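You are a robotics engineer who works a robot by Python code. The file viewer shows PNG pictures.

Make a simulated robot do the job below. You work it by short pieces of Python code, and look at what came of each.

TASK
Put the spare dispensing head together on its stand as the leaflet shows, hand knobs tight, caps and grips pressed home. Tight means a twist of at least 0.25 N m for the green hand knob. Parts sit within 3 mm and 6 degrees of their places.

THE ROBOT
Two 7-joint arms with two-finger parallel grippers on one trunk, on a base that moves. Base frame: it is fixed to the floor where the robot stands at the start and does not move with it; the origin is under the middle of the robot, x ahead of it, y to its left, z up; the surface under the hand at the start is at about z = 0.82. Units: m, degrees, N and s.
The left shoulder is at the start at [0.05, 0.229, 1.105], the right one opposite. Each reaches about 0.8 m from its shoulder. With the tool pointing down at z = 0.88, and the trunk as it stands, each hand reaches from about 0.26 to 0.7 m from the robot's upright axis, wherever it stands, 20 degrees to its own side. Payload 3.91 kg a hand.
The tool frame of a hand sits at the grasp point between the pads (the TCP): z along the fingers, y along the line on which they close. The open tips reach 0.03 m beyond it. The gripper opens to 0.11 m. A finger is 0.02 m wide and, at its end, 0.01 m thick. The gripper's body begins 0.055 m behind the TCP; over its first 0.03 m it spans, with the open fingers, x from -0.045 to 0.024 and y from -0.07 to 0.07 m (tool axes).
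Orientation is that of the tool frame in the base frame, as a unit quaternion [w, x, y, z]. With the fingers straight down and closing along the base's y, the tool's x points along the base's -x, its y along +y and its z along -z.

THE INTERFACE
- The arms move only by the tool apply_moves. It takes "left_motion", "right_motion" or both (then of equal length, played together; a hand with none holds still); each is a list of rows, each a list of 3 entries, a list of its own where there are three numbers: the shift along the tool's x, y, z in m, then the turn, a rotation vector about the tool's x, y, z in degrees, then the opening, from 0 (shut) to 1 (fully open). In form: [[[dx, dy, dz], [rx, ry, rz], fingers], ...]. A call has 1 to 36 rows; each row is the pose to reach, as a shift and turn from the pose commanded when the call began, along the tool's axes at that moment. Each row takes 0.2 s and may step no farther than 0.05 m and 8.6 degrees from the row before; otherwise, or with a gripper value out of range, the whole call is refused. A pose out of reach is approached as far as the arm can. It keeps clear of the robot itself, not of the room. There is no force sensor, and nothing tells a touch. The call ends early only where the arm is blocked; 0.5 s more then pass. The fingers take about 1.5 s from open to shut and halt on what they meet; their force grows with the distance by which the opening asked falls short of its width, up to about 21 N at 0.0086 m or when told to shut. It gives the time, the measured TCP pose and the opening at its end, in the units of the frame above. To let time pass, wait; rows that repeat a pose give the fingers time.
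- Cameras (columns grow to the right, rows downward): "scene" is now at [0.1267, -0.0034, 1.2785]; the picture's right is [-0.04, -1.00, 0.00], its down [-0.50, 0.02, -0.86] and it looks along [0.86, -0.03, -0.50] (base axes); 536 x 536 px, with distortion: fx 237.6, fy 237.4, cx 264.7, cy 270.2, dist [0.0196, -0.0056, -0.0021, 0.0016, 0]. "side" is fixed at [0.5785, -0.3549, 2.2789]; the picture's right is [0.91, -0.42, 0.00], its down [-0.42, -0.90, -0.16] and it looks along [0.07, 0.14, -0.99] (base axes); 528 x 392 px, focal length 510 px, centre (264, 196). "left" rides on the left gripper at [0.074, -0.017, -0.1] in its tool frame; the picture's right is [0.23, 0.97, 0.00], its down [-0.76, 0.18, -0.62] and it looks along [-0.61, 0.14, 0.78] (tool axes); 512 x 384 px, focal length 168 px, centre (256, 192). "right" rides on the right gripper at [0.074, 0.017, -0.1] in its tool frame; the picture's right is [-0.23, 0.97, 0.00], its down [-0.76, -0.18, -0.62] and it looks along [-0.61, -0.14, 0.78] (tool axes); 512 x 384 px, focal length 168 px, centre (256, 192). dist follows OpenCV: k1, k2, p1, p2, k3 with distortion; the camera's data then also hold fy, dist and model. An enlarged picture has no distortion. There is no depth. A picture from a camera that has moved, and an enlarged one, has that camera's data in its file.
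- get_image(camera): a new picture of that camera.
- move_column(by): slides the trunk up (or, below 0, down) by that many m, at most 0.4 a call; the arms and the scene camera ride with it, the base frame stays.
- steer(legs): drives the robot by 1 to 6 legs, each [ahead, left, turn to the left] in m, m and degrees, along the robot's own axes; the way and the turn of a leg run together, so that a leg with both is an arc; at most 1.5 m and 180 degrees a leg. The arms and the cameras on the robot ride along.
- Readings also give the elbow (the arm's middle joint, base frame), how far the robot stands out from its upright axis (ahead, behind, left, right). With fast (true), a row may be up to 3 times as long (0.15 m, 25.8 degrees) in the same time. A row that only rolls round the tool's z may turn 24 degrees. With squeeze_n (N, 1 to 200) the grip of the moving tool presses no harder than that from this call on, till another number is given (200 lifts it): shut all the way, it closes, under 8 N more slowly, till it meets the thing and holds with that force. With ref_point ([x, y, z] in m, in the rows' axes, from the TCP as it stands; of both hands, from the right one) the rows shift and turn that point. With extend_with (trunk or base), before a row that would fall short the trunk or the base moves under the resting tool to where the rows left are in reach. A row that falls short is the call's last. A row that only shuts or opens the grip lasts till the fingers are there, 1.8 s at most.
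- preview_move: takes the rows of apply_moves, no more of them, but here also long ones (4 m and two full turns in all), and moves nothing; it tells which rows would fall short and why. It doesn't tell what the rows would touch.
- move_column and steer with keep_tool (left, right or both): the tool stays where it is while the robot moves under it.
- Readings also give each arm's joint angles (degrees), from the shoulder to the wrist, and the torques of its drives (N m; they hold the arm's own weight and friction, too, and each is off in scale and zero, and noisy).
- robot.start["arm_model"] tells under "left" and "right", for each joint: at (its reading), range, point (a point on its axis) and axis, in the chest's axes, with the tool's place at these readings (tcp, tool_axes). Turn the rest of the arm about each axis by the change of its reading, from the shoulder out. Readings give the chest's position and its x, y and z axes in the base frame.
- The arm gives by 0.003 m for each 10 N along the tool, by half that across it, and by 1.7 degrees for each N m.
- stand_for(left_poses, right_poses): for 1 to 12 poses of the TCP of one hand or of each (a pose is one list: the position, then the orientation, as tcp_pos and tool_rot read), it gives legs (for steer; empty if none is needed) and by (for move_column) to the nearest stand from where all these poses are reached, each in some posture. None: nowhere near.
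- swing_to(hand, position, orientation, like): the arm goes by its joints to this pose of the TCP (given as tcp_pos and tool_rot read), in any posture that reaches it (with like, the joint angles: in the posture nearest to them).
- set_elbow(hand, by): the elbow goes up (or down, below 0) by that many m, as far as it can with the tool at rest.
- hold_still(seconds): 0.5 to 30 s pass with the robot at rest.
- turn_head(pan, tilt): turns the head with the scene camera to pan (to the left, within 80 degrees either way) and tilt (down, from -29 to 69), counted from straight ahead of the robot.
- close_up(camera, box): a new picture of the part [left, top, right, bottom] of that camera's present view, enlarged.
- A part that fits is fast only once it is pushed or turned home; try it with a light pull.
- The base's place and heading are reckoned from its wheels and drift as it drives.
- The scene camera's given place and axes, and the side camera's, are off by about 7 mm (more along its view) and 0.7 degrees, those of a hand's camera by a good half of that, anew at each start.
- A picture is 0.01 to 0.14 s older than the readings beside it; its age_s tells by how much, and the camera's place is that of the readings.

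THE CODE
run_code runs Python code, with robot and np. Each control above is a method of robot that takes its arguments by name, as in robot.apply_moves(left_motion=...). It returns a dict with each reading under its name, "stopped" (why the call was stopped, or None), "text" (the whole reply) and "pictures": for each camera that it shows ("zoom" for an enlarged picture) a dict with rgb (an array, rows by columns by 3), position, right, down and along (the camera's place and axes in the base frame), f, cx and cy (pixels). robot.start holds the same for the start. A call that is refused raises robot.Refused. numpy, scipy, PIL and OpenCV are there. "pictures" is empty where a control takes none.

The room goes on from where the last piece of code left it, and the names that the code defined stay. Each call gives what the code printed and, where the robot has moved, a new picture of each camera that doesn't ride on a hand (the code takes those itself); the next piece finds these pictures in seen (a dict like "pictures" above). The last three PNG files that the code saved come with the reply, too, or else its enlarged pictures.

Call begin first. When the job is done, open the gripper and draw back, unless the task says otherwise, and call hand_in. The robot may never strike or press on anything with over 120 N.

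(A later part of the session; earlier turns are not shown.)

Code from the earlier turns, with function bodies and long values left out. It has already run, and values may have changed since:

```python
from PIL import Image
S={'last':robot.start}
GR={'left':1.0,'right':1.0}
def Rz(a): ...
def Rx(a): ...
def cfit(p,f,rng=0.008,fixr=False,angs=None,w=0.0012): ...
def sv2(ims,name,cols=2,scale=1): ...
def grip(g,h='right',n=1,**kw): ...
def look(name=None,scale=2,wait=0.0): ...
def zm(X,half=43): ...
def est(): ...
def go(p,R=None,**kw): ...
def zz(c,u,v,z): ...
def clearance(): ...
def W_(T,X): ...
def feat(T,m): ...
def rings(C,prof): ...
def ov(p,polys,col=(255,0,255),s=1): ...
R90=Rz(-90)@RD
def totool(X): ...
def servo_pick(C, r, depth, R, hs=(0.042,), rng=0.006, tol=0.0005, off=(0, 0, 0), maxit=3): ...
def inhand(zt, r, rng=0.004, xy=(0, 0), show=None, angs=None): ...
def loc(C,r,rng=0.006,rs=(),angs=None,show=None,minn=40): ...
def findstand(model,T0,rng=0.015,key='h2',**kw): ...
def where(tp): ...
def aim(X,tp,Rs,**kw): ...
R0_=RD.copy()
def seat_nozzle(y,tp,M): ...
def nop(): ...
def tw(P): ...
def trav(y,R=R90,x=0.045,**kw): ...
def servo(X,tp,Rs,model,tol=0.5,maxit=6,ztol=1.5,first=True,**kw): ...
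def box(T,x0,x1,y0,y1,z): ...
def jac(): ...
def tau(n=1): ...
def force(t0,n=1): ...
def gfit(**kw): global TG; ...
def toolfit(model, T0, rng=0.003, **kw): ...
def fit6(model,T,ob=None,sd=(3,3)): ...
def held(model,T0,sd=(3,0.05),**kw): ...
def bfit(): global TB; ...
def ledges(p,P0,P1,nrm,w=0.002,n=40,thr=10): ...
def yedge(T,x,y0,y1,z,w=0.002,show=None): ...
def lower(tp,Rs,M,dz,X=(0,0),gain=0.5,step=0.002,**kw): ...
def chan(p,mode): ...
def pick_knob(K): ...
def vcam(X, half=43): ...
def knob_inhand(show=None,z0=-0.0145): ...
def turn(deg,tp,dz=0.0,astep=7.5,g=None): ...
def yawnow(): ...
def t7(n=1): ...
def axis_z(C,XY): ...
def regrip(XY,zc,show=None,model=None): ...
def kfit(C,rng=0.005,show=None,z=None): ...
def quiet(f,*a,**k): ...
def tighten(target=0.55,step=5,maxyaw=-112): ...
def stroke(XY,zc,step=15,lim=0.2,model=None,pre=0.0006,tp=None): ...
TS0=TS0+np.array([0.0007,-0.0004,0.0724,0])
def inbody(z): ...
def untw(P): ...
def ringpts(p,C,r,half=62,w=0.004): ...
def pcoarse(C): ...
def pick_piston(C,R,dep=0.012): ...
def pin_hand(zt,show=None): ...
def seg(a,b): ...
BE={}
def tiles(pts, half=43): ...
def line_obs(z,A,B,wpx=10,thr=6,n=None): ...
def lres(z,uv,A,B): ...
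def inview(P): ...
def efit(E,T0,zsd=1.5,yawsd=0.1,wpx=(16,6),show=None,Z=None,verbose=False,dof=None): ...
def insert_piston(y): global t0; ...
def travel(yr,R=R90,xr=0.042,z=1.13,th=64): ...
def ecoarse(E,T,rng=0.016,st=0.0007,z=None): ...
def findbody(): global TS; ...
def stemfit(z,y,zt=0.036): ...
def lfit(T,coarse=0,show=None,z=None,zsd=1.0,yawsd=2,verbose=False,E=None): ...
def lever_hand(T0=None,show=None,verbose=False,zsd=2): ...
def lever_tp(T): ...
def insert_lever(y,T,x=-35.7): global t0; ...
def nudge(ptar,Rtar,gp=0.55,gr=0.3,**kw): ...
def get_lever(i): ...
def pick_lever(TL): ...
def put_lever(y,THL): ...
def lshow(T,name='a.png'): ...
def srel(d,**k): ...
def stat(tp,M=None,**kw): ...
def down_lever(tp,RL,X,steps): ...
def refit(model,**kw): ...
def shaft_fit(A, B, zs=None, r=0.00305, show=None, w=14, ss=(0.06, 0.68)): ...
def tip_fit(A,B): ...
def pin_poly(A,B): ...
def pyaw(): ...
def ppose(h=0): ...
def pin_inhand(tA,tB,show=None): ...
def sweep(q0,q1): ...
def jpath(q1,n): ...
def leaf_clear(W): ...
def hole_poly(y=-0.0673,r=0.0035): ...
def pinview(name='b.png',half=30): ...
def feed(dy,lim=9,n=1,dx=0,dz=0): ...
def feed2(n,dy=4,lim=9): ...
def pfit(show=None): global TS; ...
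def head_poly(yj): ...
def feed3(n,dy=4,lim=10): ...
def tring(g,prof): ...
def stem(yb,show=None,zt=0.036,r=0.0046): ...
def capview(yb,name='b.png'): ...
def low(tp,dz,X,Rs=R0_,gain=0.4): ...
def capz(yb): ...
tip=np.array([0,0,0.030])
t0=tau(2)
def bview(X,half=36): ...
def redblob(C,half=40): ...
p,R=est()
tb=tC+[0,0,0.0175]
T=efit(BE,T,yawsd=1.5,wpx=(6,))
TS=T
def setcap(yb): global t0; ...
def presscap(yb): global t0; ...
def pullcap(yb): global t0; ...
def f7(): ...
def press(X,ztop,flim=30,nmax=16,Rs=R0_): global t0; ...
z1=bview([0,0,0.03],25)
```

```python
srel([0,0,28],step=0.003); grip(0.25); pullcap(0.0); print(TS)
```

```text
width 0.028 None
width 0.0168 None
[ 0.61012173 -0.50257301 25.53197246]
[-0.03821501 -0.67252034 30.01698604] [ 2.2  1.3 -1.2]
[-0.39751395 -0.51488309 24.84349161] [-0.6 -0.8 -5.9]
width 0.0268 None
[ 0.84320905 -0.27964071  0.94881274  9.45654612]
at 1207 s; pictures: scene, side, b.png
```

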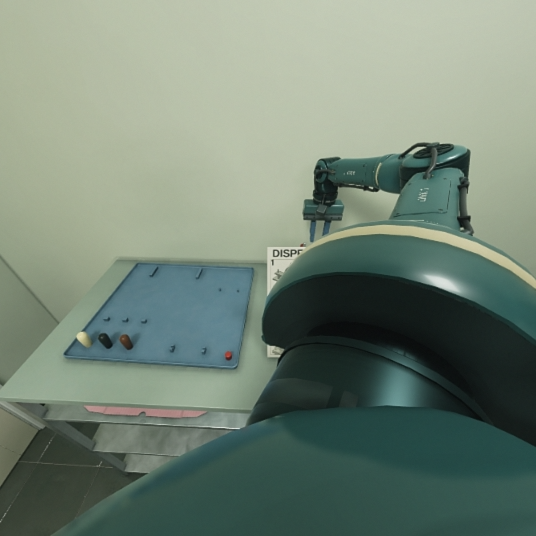

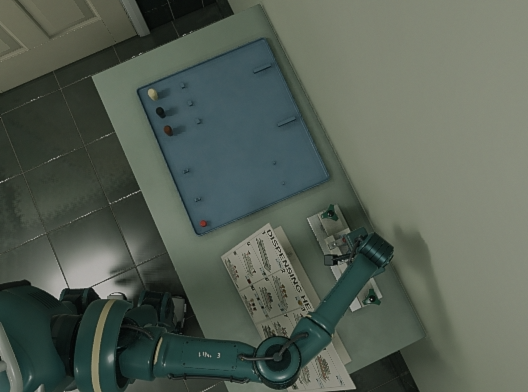

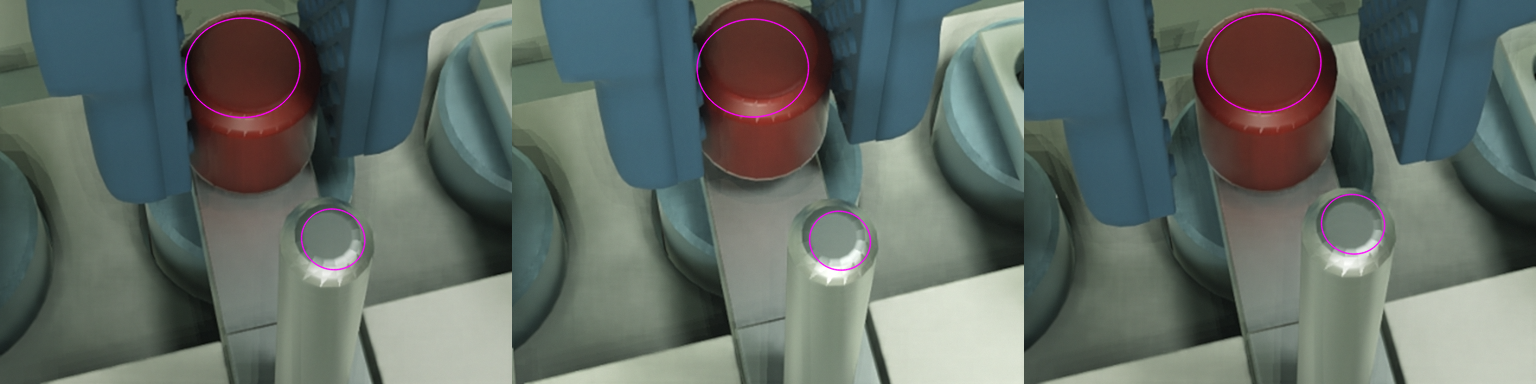

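```python
quiet(refit,BE,yawsd=0.3); print(where(tip))
aim([0,0.0435,0.056],tip,R0_,quiet=True)
pullcap(43.5)
```

```text
[-0.57605133 -0.73397944 52.66663167]
width 0.0169 None
[-0.39979435 43.94281142 26.93378915]
[ 0.10853633 42.97954233 32.25425217] [-2.2  0.1  1.4]
[ 0.46136694 42.93903375 26.46072736] [ 1.1 -1.3 -1.2]
width 0.0269 None
at 1215 s; pictures: scene, side, b.png
```

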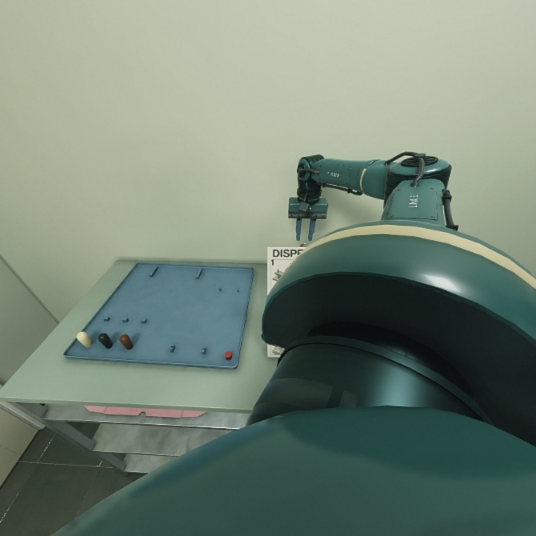

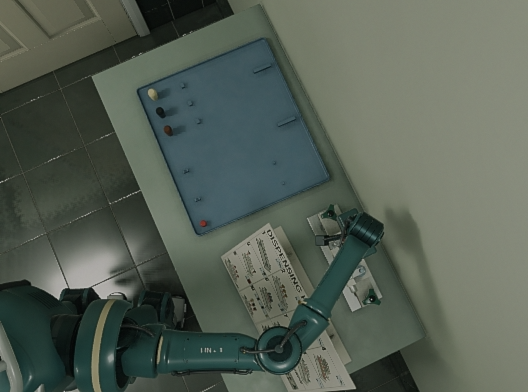

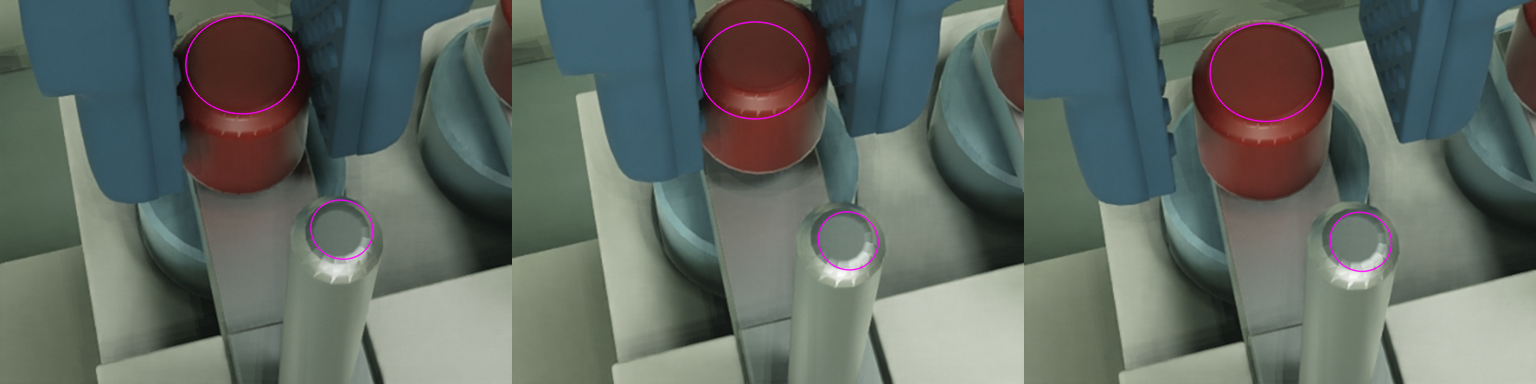

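```python
trav(-0.10,R90)
grip(1.0)
RL=Rx(-35)@R90
print((RL@[0,0,1]).round(2),(RL@[1,0,0]).round(2))
aim([0,0.10,0.13],tip,R90); quiet(findbody); print(TS,S['inl'])
aim([0.0,0.11,0.09],tip,RL); print(S['last']['right_joint angles'],clearance())
look('a.png',2)
```

```text
robot [0.0273, -0.104, 72.0] stop None
width 0.1099 None
[ 0.   -0.57 -0.82] [-0.    0.82 -0.57]
-> [ 824.7 -180.8 1109.7] err [-2.   0.4  0.2] ang [-0.1  0.2  0. ] w 0.1099 elb z 1.3198
[ 0.84285346 -0.27706221  0.94962553  9.6974564 ] 156
-> [ 821.4 -151.7 1064.2] err [-1.4  1.4  1. ] ang [ 0.1 -0.2 -0.4] w 0.1099 elb z 1.281
[27.8, 94.5, -44.0, 60.6, -108.5, 95.9, -58.7] 0.169
at 1225 s; pictures: scene, side, a.png
```

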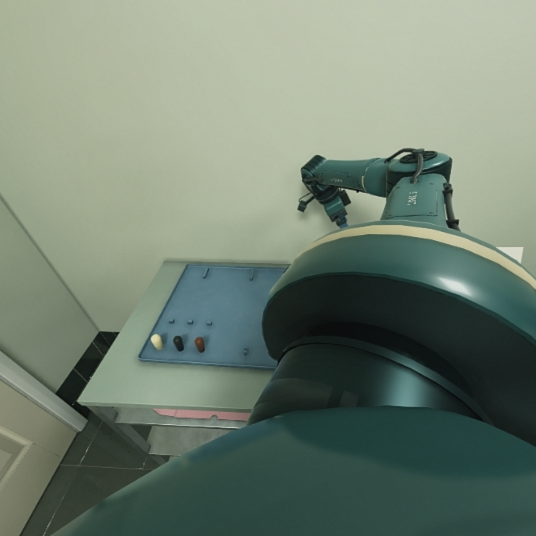

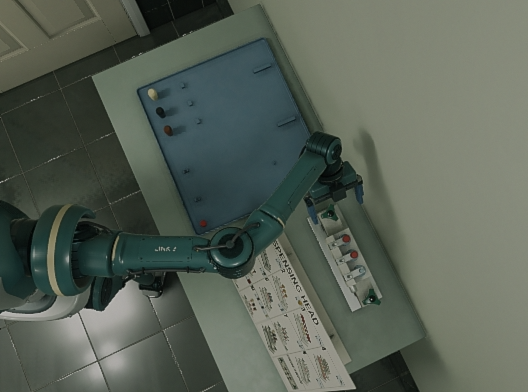

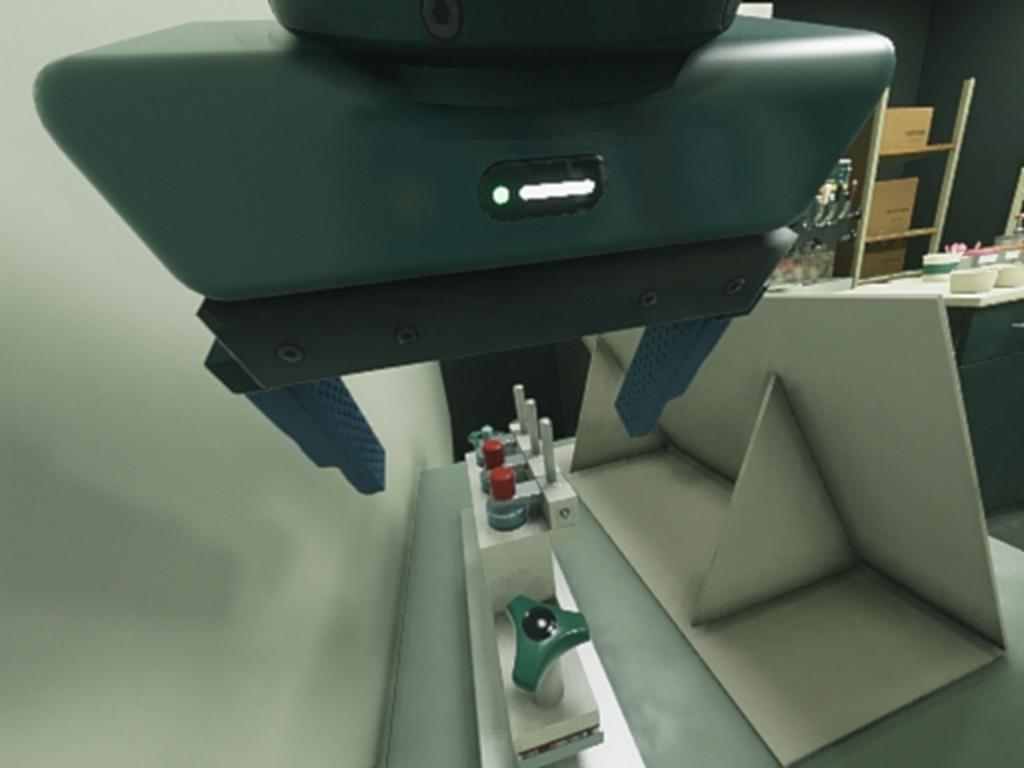

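```python
aim([0.0,0.105,0.05],tip,RL); print(S['last']['right_joint angles'],clearance())
if clearance()>0.11:
    aim([0.0,0.105,0.018],tip,RL); print(S['last']['right_joint angles'],clearance())
look('a.png',2)
z=inbody(zm(W_(TS,[-0.012,0.0436,0.022]),36))
Image.fromarray(np.asarray(z['rgb'])[::-1,::-1].astype('uint8')).resize((1280,960),Image.LANCZOS).save('b.png'); print(z['position'])
```

```text
-> [ 822.3 -156.6 1024.2] err [-1.7 -2.8  0.1] ang [0.  0.3 0.1] w 0.1099 elb z 1.2666
[25.0, 92.8, -48.2, 58.7, -105.8, 89.6, -58.0] 0.144
-> [ 822.3 -156.6  992.2] err [-2.4 -1.3  0.4] ang [0.  0.1 0.1] w 0.1099 elb z 1.2516
[23.8, 89.5, -49.1, 56.2, -106.5, 86.8, -57.0] 0.122
[0.01582162 0.24270698 0.0899265 ]
at 1226 s; pictures: scene, side, a.png, b.png
```

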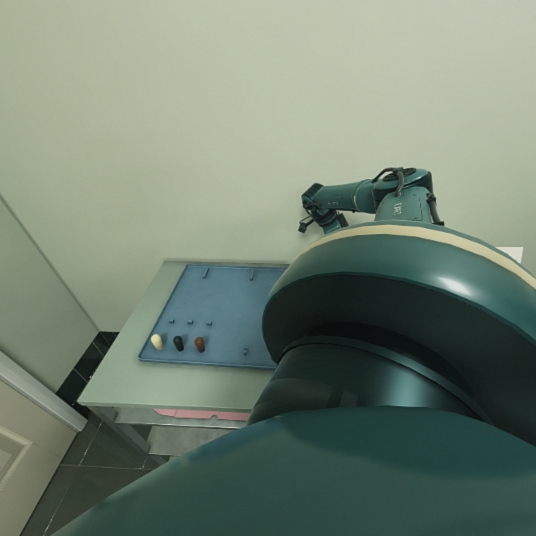

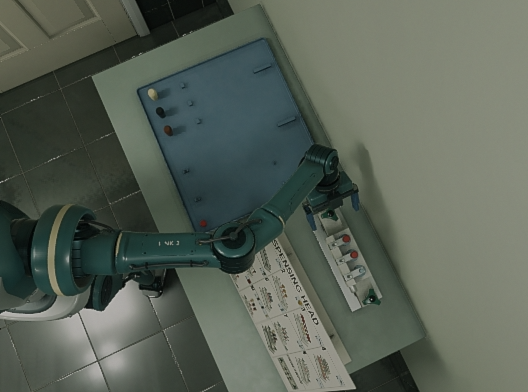

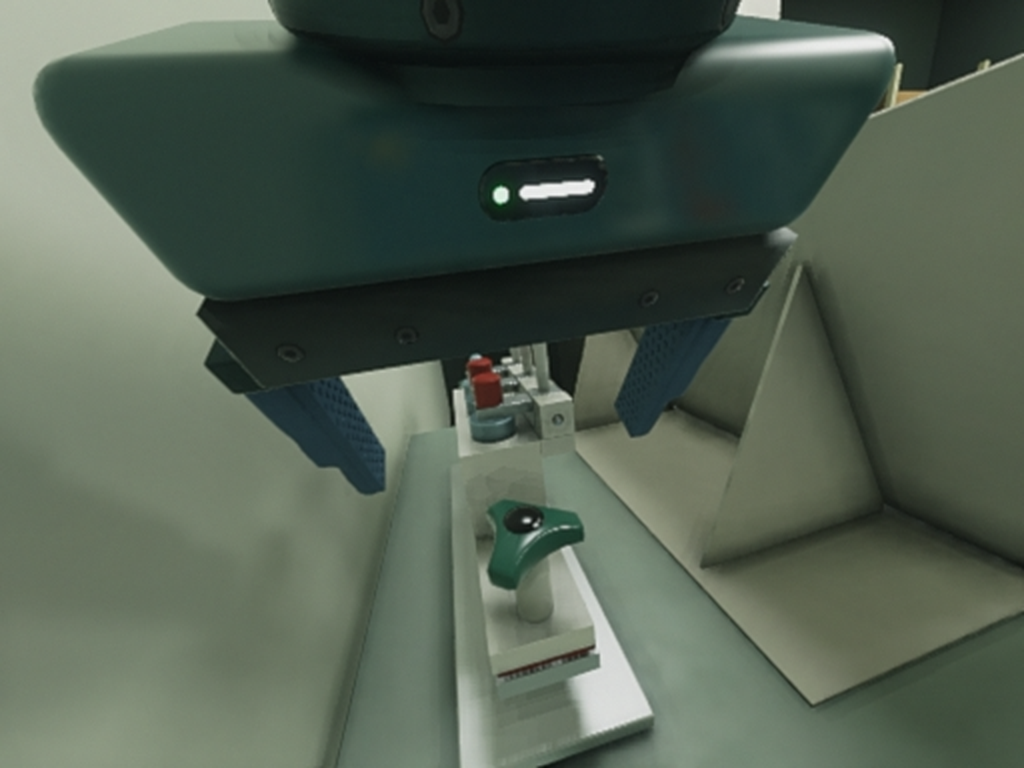

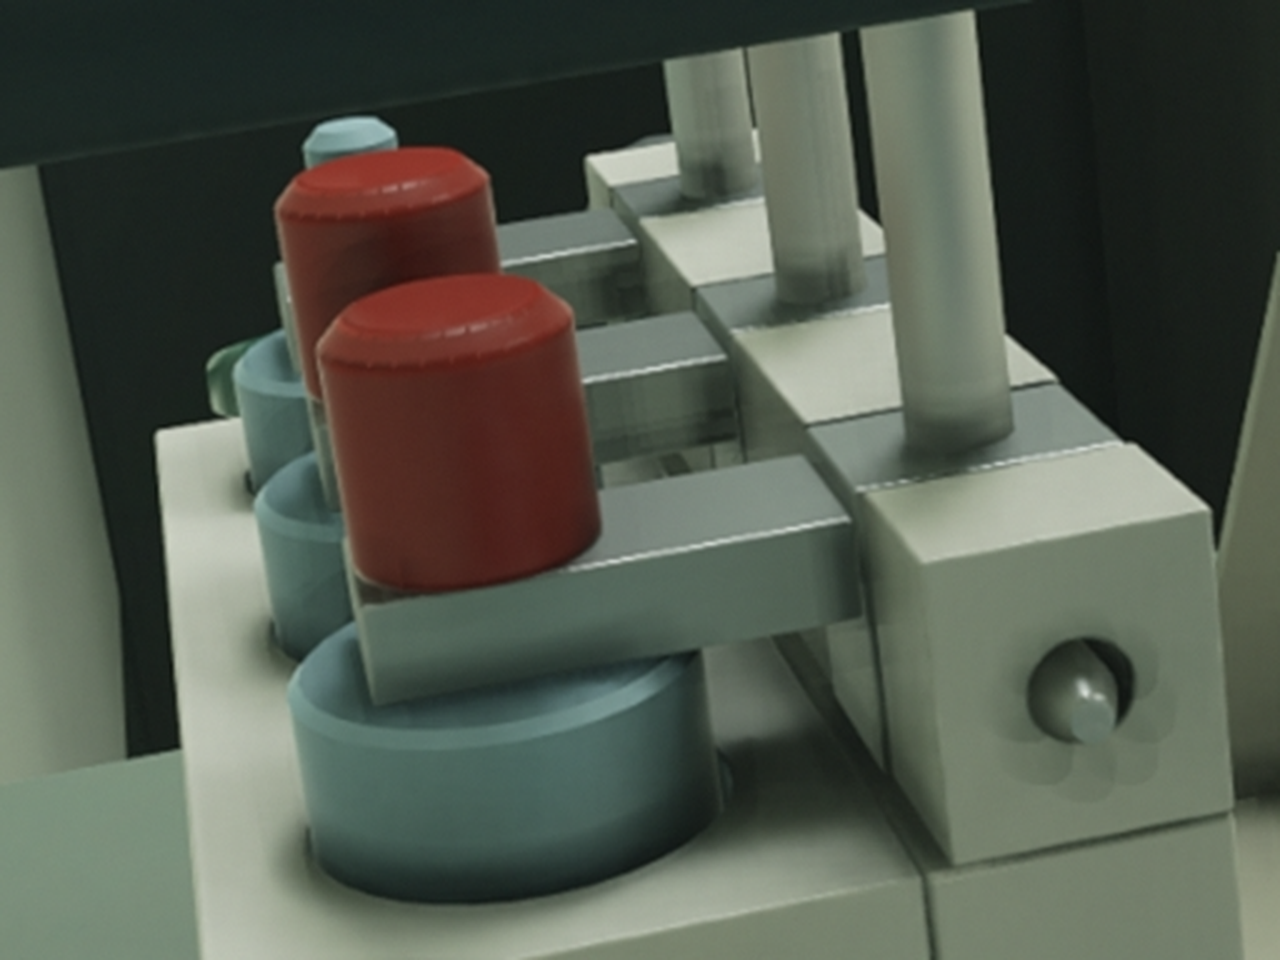

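```python
aim([0.0,0.11,0.09],tip,RL,quiet=True); grip(0.25)
aim([0,0.10,0.13],tip,R90,quiet=True)
trav(-0.33,R90)
aim([0,0.0435,0.12],tip,R0_); quiet(findbody); print(TS,S['inl'],S['last']['right_joint angles'],clearance())
aim([0,0.0435,0.06],tip,R0_,quiet=True)
def postx(yb):
    z=bview([-0.0356,yb/1000,0.0695],20); g,uv,n=cfit(z,[-0.0356,yb/1000,0.0675,0.004],0.004,w=0.0008)
    return (g*1000).round(2)[[0,1,3]],n
def tinypull(yb,n=5,d=0.7):
    global t0
    quiet(servo,[0,yb/1000,0.027],tip,R0_,BE,tol=0.5,maxit=4,yawsd=0.3)
    grip(0.0); quiet(refit,BE,yawsd=0.3); t0=tau(2); w0=where(tip); p0=postx(yb); print(w0.round(2),p0)
    Z=[bview([-0.008,yb/1000,0.02])]; tot=0
    for i in range(n):
        srel([0,0,d],step=0.001); tot+=d; quiet(refit,BE,yawsd=0.3); w=where(tip); p=postx(yb); print(round(tot,1),(w-w0).round(2),force(t0),p)
        if p[0][0]<p0[0][0]-1.0 or w[2]-w0[2]>2.5: break
    Z.append(bview([-0.008,yb/1000,0.02]))
    srel([0,0,-tot-2.5],step=0.0015); quiet(refit,BE,yawsd=0.3); print('back',(where(tip)-w0).round(2),force(t0),postx(yb))
    srel([0,0,1.5],step=0.0015); grip(0.25); quiet(refit,BE,yawsd=0.3)
    Z.append(bview([-0.008,yb/1000,0.02]))
    sv2([ov(z,rings([0,yb/1000,0.0384],[(6.9,0)])+rings([-0.0356,yb/1000,0.0695],[(2.6,0)])) for z in Z],'b.png',3)
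    srel([0,0,22],step=0.01)
tinypull(43.5)
```

```text
width 0.0271 None
robot [0.0691, -0.3374, 72.5] stop None
-> [ 835.5 -234.2 1099.6] err [-2.1 -0.8  1.2] ang [0.1 0.1 0.2] w 0.0271 elb z 1.2544
[ 0.84028977 -0.27670056  0.94860719  9.74516814] 230 [42.7, 87.7, -33.6, 60.5, -95.9, 97.2, -145.8] 0.181
width 0.0173 None
[ 0.5  43.8  27.22] (array([-34.89,  44.07,   3.94]), 77)
0.7 [0.55 0.37 0.74] [-2.  -0.3  1.3] (array([-35.21,  43.83,   3.91]), 71)
1.4 [0.29 0.13 2.26] [ 2.4  1.7 -0.2] (array([-34.95,  44.46,   3.58]), 44)
2.1 [0.24 0.27 3.55] [ 1.8  1.7 -0. ] (array([-35.  ,  43.96,   3.94]), 69)
back [ 0.46  0.37 -0.5 ] [ 5.8  4.2 -3.7] (array([-34.97,  44.51,   3.62]), 43)
width 0.0272 None
at 1245 s; pictures: scene, side, b.png
```

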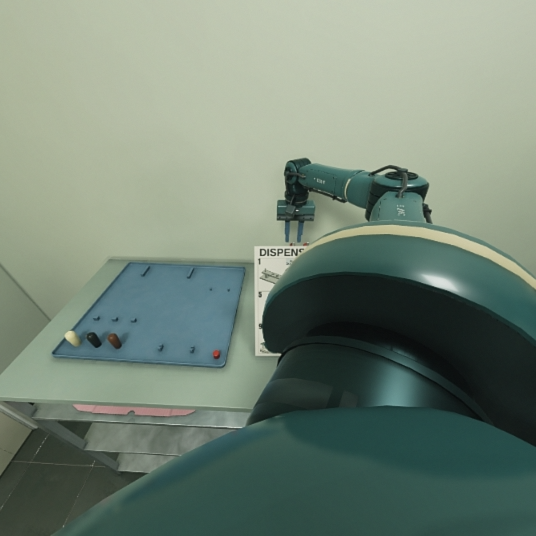

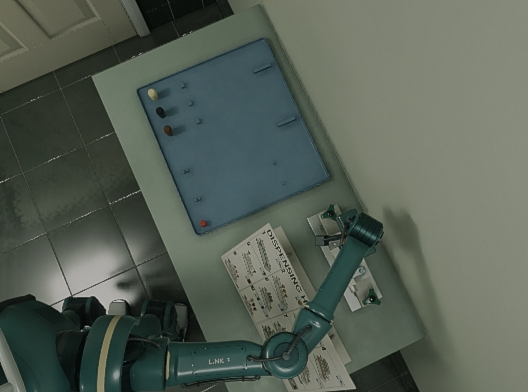

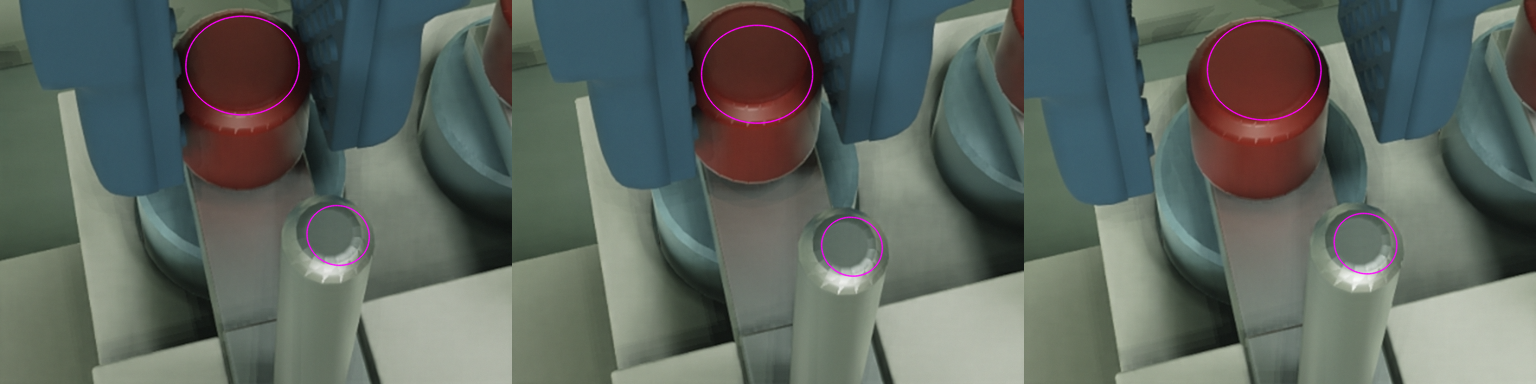

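```python
press((0,43.5),38,flim=21,nmax=13)
srel([0,0,S['ovt']+4],step=0.003); grip(0.25)
tinypull(43.5)
```

```text
width 0.0001 None
  at [ 0.38 42.86 39.67] F [ 0.9  0.8 -0.1] 286
        2 [ 1.7  1.8  0.6 -0.4  0.3 -0. ] 949.3
  at [ 0.59 42.98 37.55] F [ 0.1 -0.3 -0.7] 294
        4 [-1.2 -1.4 -1.   0.4 -0.2 -0. ] 949.3
  at [ 0.25 43.6  37.42] F [-3.6 -0.8 -0.9] 278
        6 [-4.4 -1.1 -2.1  0.3 -0.8 -0.1] 949.5
  at [-0.24 43.15 37.55] F [-8.4 -3.9 -2.8] 276
        8 [-13.1  -7.6  -6.5   1.6  -2.2  -0. ] 949.5
  at [ 0.13 43.28 37.54] F [-0.7 -0.3 -8.2] 275
        10 [-0.7 -0.2 -8.4  0.  -0.1 -0. ] 949.6
  at [ 0.23 43.43 37.52] F [-1.7 -0.7 -9.7] 274
        12 [ -1.8  -0.9 -10.4   0.2  -0.3   0. ] 949.5
  at [-0.12 43.04 37.21] F [-10.3  -5.5  -8.9] 291
        14 [-15.7  -9.7 -13.6   2.   -2.8  -0. ] 949.4
  at [ 0.32 43.17 37.22] F [ -5.8  -5.4 -13.7] 285
        16 [-10.5  -9.4 -17.2   1.8  -2.    0. ] 949.4
  at [ 0.23 42.74 37.24] F [ -4.6  -4.1 -16.6] 280
        18 [ -4.9  -4.2 -18.6   0.4  -1.1   0. ] 949.5
  at [-2.000e-02  4.275e+01  3.693e+01] F [-13.   -8.6 -16.4] 284
        20 [-19.7 -13.5 -22.6   2.4  -3.7  -0.1] 949.1
  at [-4.000e-02  4.304e+01  3.686e+01] F [-14.   -9.1 -18.8] 284
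        22 [-20.6 -13.8 -25.3   2.4  -3.9  -0.1] 949.0
  at [-0.19 42.78 37.06] F [-12.1  -7.3 -23. ] 300
        24 [-15.6  -9.3 -28.3   1.4  -3.1  -0.1] 949.1
width 0.0279 None
width 0.0173 None
[ 0.5  44.57 26.92] (array([-35.52,  43.94,   3.95]), 78)
0.7 [-0.18 -0.17  0.26] [ 8.   4.3 -2.3] (array([-35.59,  44.65,   3.75]), 40)
1.4 [ 0.23 -1.02  0.63] [0.6 0.  0.7] (array([-36.8 ,  44.24,   3.75]), 41)
back [ 0.59 -1.03 -0.51] [ 6.2  2.5 -6.4] (array([-35.2 ,  43.62,   3.93]), 78)
width 0.027 None
at 1265 s; pictures: scene, side, b.png
```

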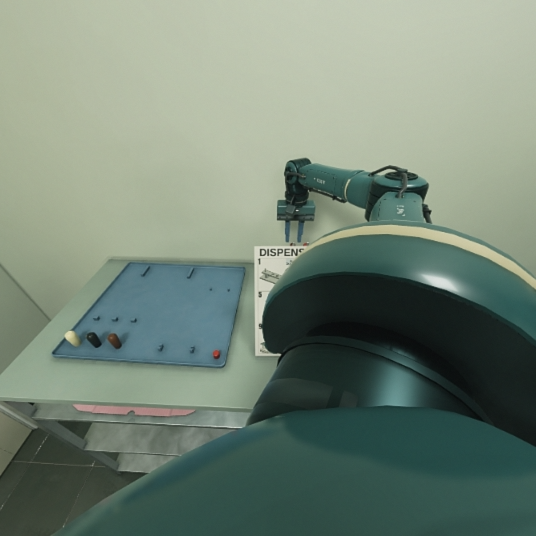

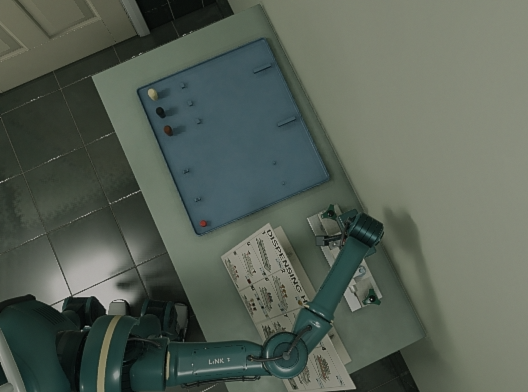

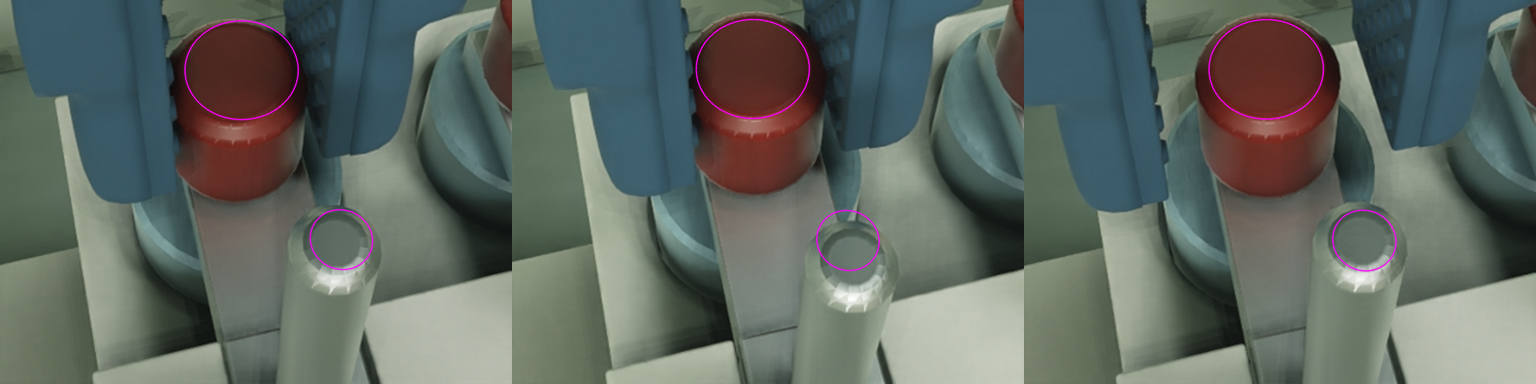

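```python
def press(X,ztop,flim=21,nmax=13,Rs=R0_,tol=0.7):
    global t0
    quiet(refit,BE,yawsd=0.3)
    if where(tip)[2]<ztop+6: srel([0,0,ztop+8-where(tip)[2]])
    if GR['right']>0: grip(0.0)
    w=where(tip)
    if np.hypot(w[0]-X[0],w[1]-X[1])>5: aim([X[0]/1000,X[1]/1000,w[2]/1000],tip,Rs,quiet=True)
    quiet(servo,[X[0]/1000,X[1]/1000,(ztop+3.5)/1000],tip,Rs,BE,tol=tol,maxit=3,yawsd=0.3)
    t0=tau(2); S['ovt']=0; L=[]
    for i in range(nmax):
        f=quiet(low,tip,2,X,gain=0.1); S['ovt']+=2; w=where(tip); L.append((round(w[2],1),f[2]))
        if f[2]<-flim or np.hypot(w[0]-X[0],w[1]-X[1])>2.5: break
    print('press',X,[(float(a),float(b)) for a,b in L],w.round(1))
    srel([0,0,S['ovt']+6],step=0.003)
press((0,43.5),38)
press((0,0),38); grip(0.25); tinypull(0.0)
```

```text
width 0.0002 None
press (0, 43.5) [(38.8, -0.7), (37.6, 0.1), (37.5, -6.5), (37.4, -7.4), (37.3, -10.5), (37.2, -13.8), (37.1, -15.6), (37.1, -19.1), (37.0, -20.7), (37.7, -22.8)] [-0.1 43.5 37.7]
press (0, 0) [(39.2, -1.8), (37.9, -2.4), (37.5, -3.9), (37.3, -7.6), (37.4, -6.8), (37.3, -8.9), (37.3, -13.4), (37.2, -15.4), (37.2, -17.3), (37.5, -19.4), (37.5, -22.4)] [-0.2 -0.  37.5]
width 0.0278 None
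width 0.0168 None
[-0.23  0.46 27.22] (array([-35.37,   0.16,   3.94]), 71)
0.7 [0.01 0.02 0.  ] [-0.5 -0.   0.3] (array([-35.34,   0.15,   3.94]), 68)
1.4 [ 0.72  0.01 -0.13] [ 7.1  2.9 -0.5] (array([-35.68,   0.18,   3.94]), 67)
2.1 [0.86 0.08 0.84] [7.3 2.9 0.6] (array([-36.17,   0.26,   3.98]), 70)
2.8 [0.9  0.09 1.19] [8.9 3.5 0.3] (array([-36.02,   0.75,   3.65]), 55)
3.5 [1.59 0.13 4.73] [-1.1 -0.1  2. ] (array([-35.35,   0.25,   3.95]), 71)
back [ 1.08  0.8  -0.79] [-5.2 -2.1 -0.5] (array([-34.53,   0.62,   3.95]), 77)
width 0.0272 None
at 1299 s; pictures: scene, side, b.png
```

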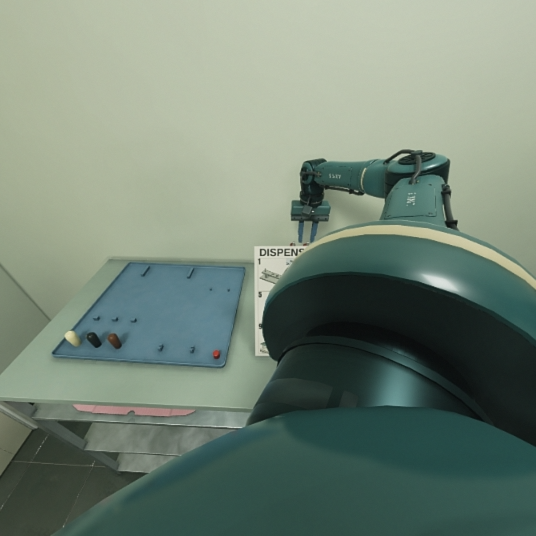

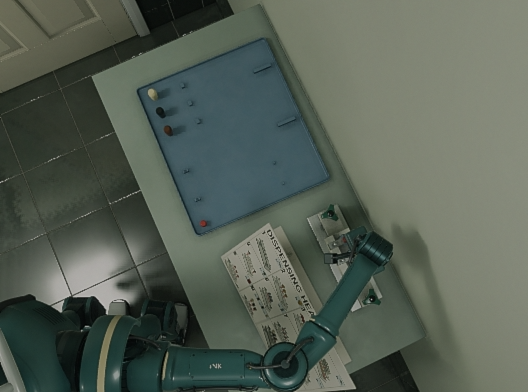

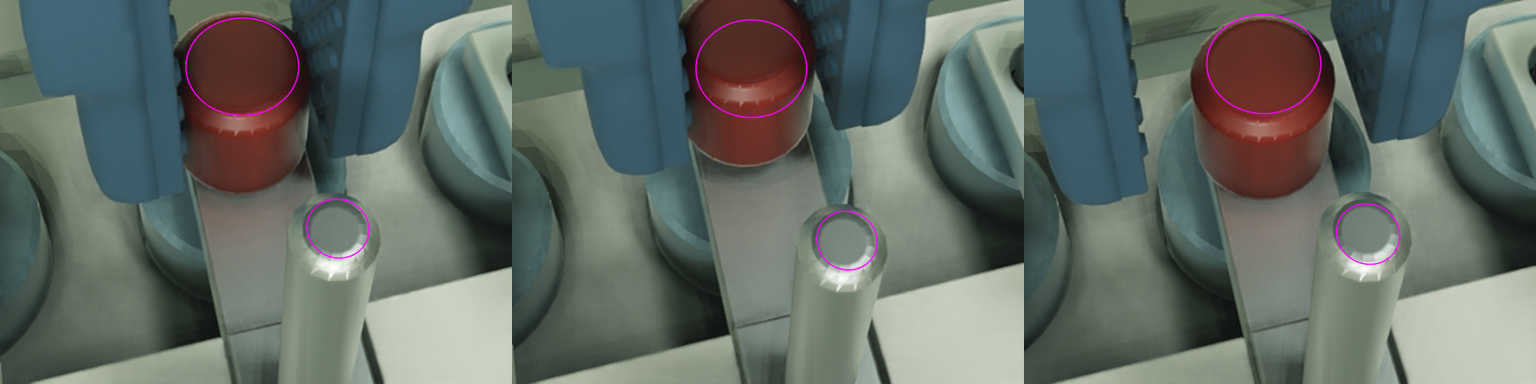

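```python
def softpull(yb,sq=3,up=7):
    global t0
    quiet(servo,[0,yb/1000,0.027],tip,R0_,BE,tol=0.5,maxit=4,yawsd=0.3)
    grip(0.0,n=2,squeeze_n=sq); quiet(refit,BE,yawsd=0.3); t0=tau(1); w0=where(tip); print(w0.round(2),postx(yb))
    Z=[bview([-0.008,yb/1000,0.025])]
    srel([0,0,up],step=0.0007); quiet(refit,BE,yawsd=0.3); print((where(tip)-w0).round(2),force(t0),postx(yb))
    Z.append(bview([-0.008,yb/1000,0.025]))
    grip(0.25,squeeze_n=200); quiet(refit,BE,yawsd=0.3); print(postx(yb))
    Z.append(bview([-0.008,yb/1000,0.025]))
    srel([0,0,15],step=0.01)
    return [ov(z,rings([0,yb/1000,0.0384],[(6.9,0)])+rings([-0.0356,yb/1000,0.0695],[(2.6,0)])) for z in Z]
A=softpull(0.0)
press((0,0),38); grip(0.25)
B=softpull(0.0)
sv2(A+B,'b.png',3)
```

```text
width 0.0178 None
[-0.41 -0.34 27.11] (array([-33.77,   1.38,   4.03]), 37)
[0.1  0.24 5.46] [1.7 1.7 2. ] (array([-37.22,  -0.51,   3.97]), 72)
width 0.0279 None
(array([-35.  ,   0.21,   3.94]), 71)
width 0.0 None
press (0, 0) [(39.9, -0.0), (37.4, -2.4), (36.8, -5.3), (36.8, -5.2), (36.7, -8.5), (36.8, -9.4), (36.8, -12.9), (36.7, -15.4), (36.7, -17.9), (36.7, -18.8), (36.4, -20.1), (36.4, -20.4), (36.2, -24.6)] [ 0.3 -0.7 36.2]
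width 0.0279 None
width 0.0177 None
[ 0.05  0.4  26.88] (array([-35.  ,   0.27,   3.93]), 74)
[-0.31  0.82  6.08] [-0.6  0.6  2.9] (array([-37.83,   0.3 ,   3.98]), 71)
width 0.0277 None
(array([-35.69,   0.05,   3.94]), 74)
at 1327 s; pictures: scene, side, b.png
```

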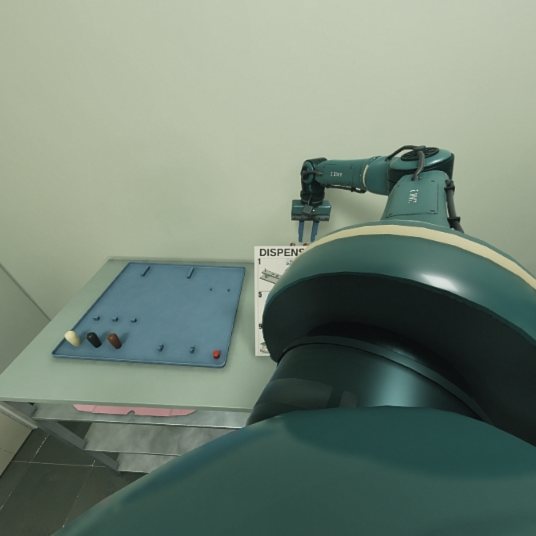

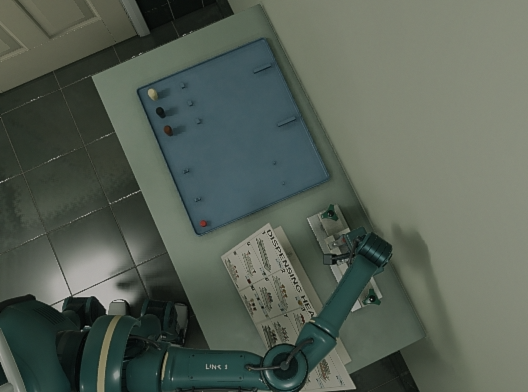

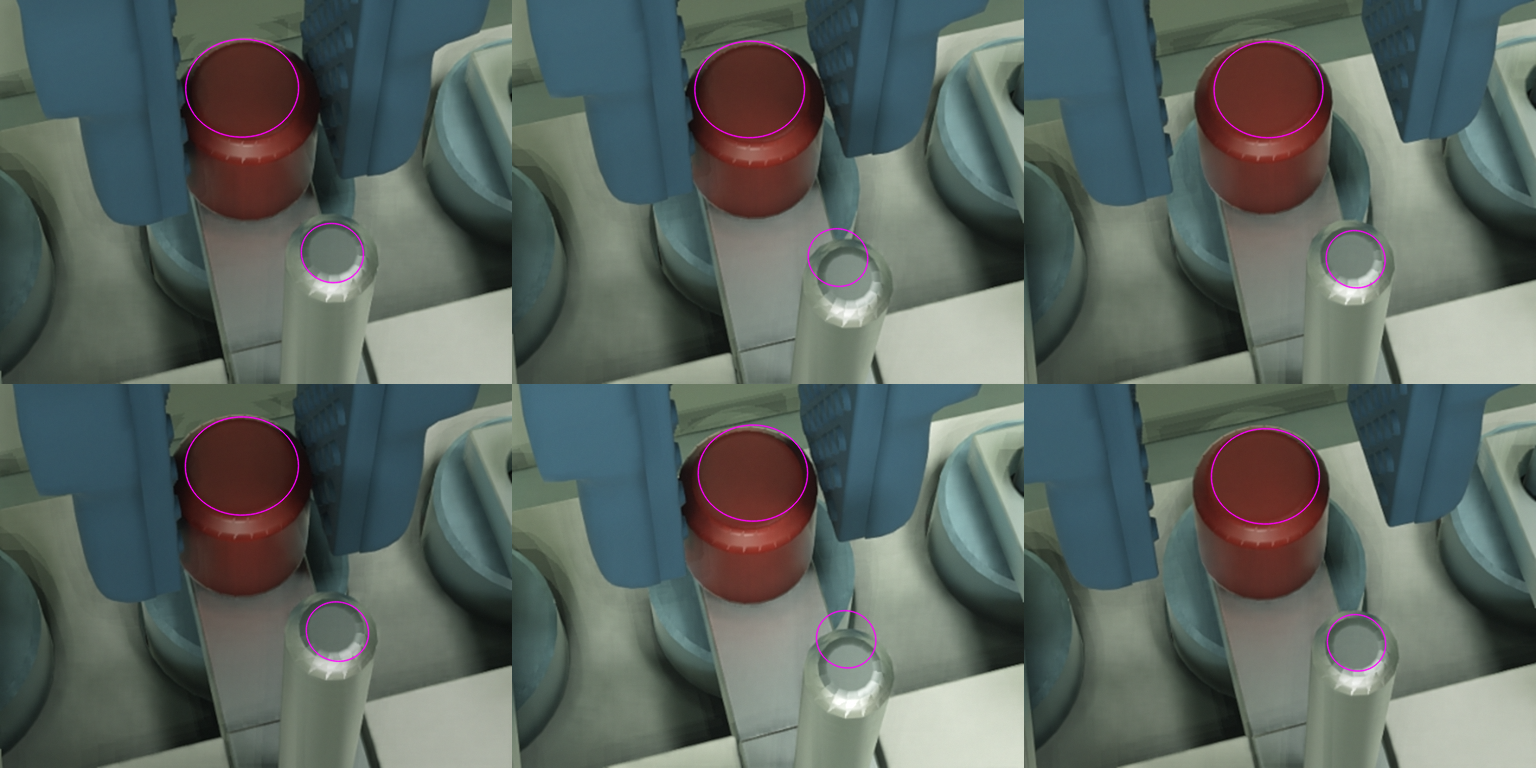

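```python
quiet(refit,BE,yawsd=0.3); aim([0,0.0,0.052],tip,R0_,quiet=True); aim([0,0.0435,0.052],tip,R0_,quiet=True)
A=softpull(43.5); sv2(A,'b.png',3)
srel([0,0,30],step=0.015)
```

```text
width 0.0176 None
[ 0.2  43.19 26.63] (array([-35.31,  43.56,   3.93]), 82)
[-0.39  0.41  5.88] [6.2 2.5 0.2] (array([-39.02,  43.06,   4.02]), 59)
width 0.0277 None
(array([-35.28,  43.48,   3.93]), 73)
at 1337 s; pictures: scene, side, b.png
```

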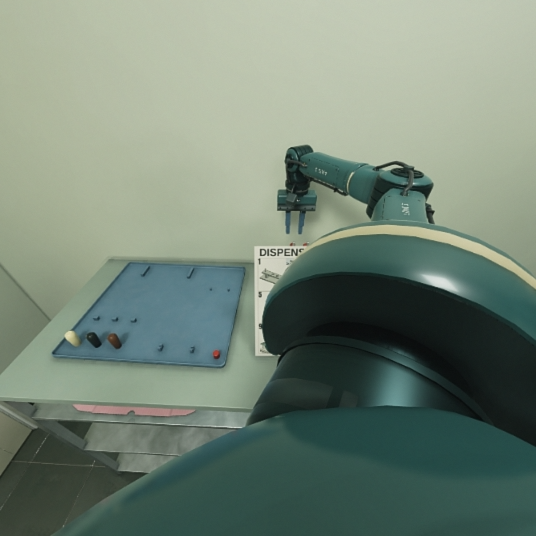

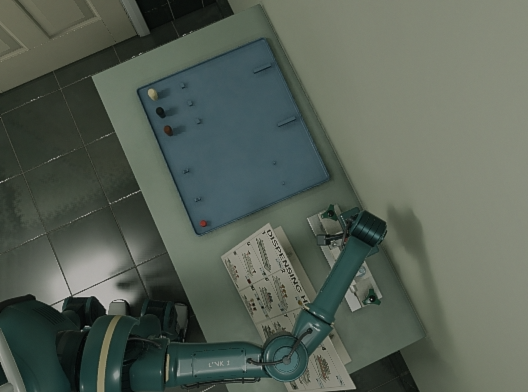

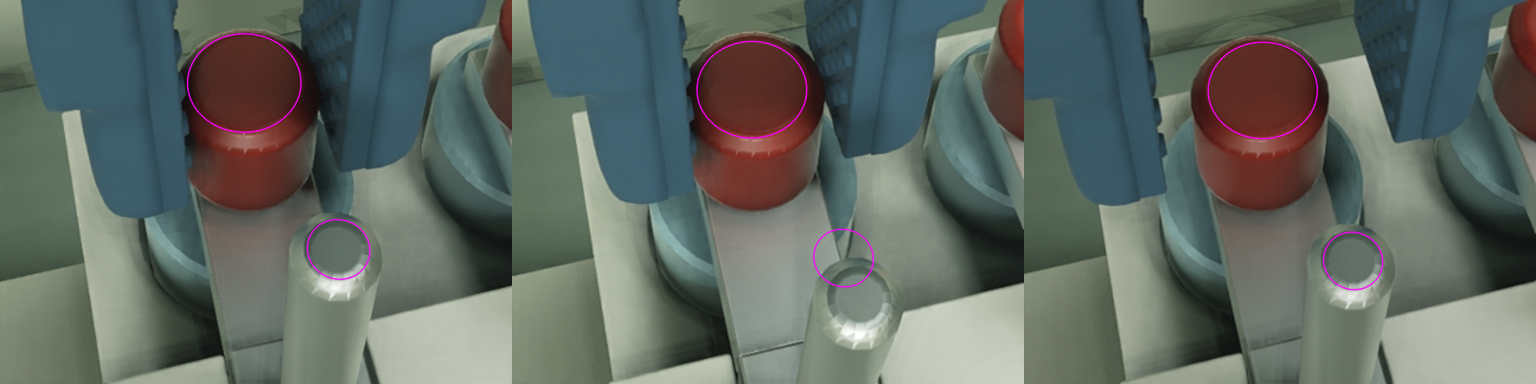

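```python
trav(0.06,R90,x=-0.05)
grip(0.32)
RT=Rz(TS[3]-TS0[3]+3)@R90
C3=tw([0.487,-0.143,0.844]); print(C3, est()[0])
go([C3[0]+0.10,C3[1]+0.08,1.06],RT); print(clearance(),S['last']['right_joint angles'])
go([C3[0],C3[1]+0.03,0.97],RT); print(clearance(),S['last']['right_joint angles'])
c=look('a.png',2)
C3,z=redblob(C3); Image.fromarray(ov(z,rings(C3,[(6.6,0),(8.8,-17.5)]))).save('b.png')
```

```text
robot [-0.0871, 0.0368, 73.1] stop None
width 0.0355 None
[ 0.47997453 -0.08155746  0.844     ] [ 0.66674327 -0.02051878  1.12949991]
-> [ 580.    -1.6 1060. ] err [ 0.4 -3.2 -1.1] ang [ 0.1 -0.2 -0.2] w 0.0355 elb z 1.3996
0.233 [36.9, 126.9, -76.5, 96.9, -60.4, 57.3, -63.5]
-> [480.  -51.6 970. ] err [-2.6 -0.2 -5.9] ang [ 0.2 -0.3 -0.2] w 0.0355 elb z 1.4092
0.215 [34.3, 129.6, -97.2, 116.4, -71.8, 30.1, -54.7]
 blob [ 0.4798 -0.0792  0.844 ] 5830
at 1346 s; pictures: scene, side, a.png, b.png
```

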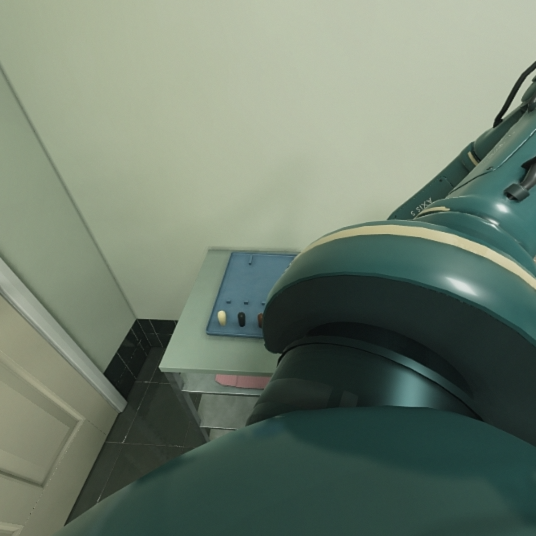

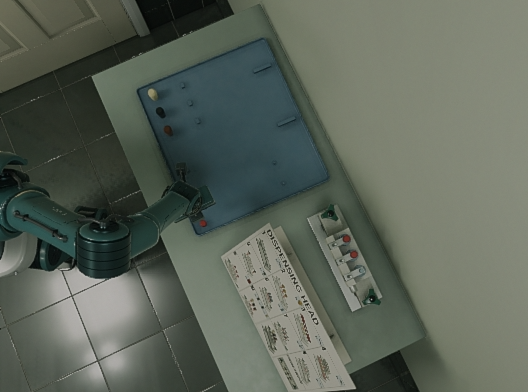

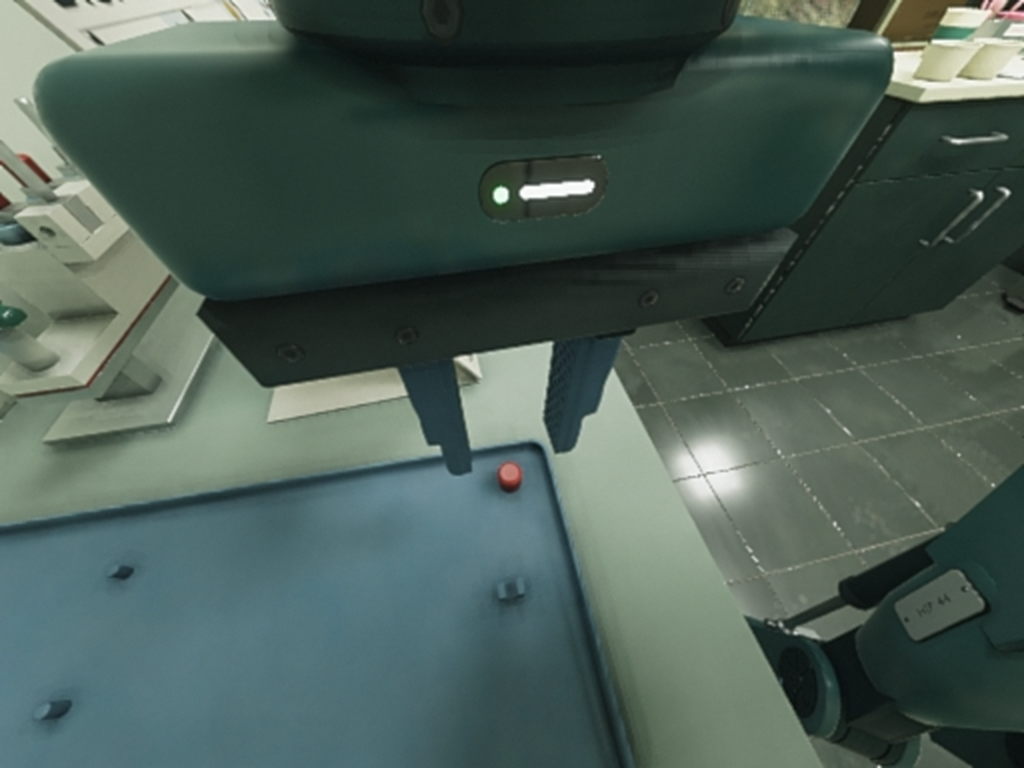

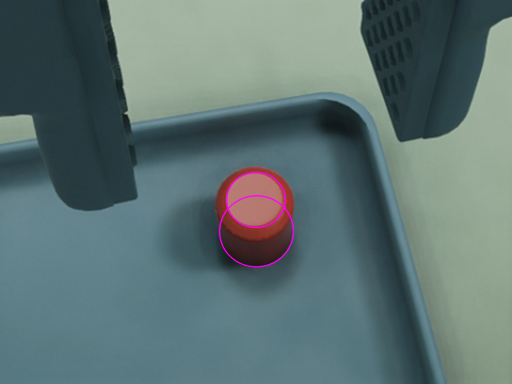

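```python
grip(0.25)
go(C3+[0,0,0.06],RT,quiet=True); look(); C3=loc(C3,0.0064)[:3]
C3=servo_pick(C3,0.0064,0.018,RT,hs=(0.036,),maxit=2); print(clearance(),S['last']['right_joint angles'])
z=zm(C3,50); Image.fromarray(ov(z,rings(C3,[(6.3,0),(8.8,-2.2),(8.8,-17.5)]))).save('b.png')
p,R=est(); print(R.T@(C3-p))
```

```text
width 0.0275 None
 loc [479.85 -79.67 844.     6.25] 90
 loc [480.08 -80.09 844.     6.28] 89
Traceback (most recent call last):
  File "code173", line 3, in <module>
    C3=servo_pick(C3,0.0064,0.018,RT,hs=(0.036,),maxit=2); print(clearance(),S['last']['right_joint angles'])
  File "code30", line 9, in servo_pick
    look(); C=loc(C,r,0.003)[:3]; e=C+off+[0,0,depth]-est()[0]; print('  resid',(e*1000).round(2))
              ~~~^^^^^^^^^^^
  File "code33", line 6, in loc
    look('fail.png',1); Image.fromarray(flip(z).astype('uint8')).save('fail2.png'); raise RuntimeError('feature lost %s %s'%(g,n))
                                                                                    ^^^^^^^^^^^^^^^^^^^^^^^^^^^^^^^^^^^^^^^^^^^^^^
RuntimeError: feature lost [ 0.48036401 -0.08100626  0.844       0.00722687] 65
at 1349 s; pictures: scene, side, fail.png, fail2.png
```

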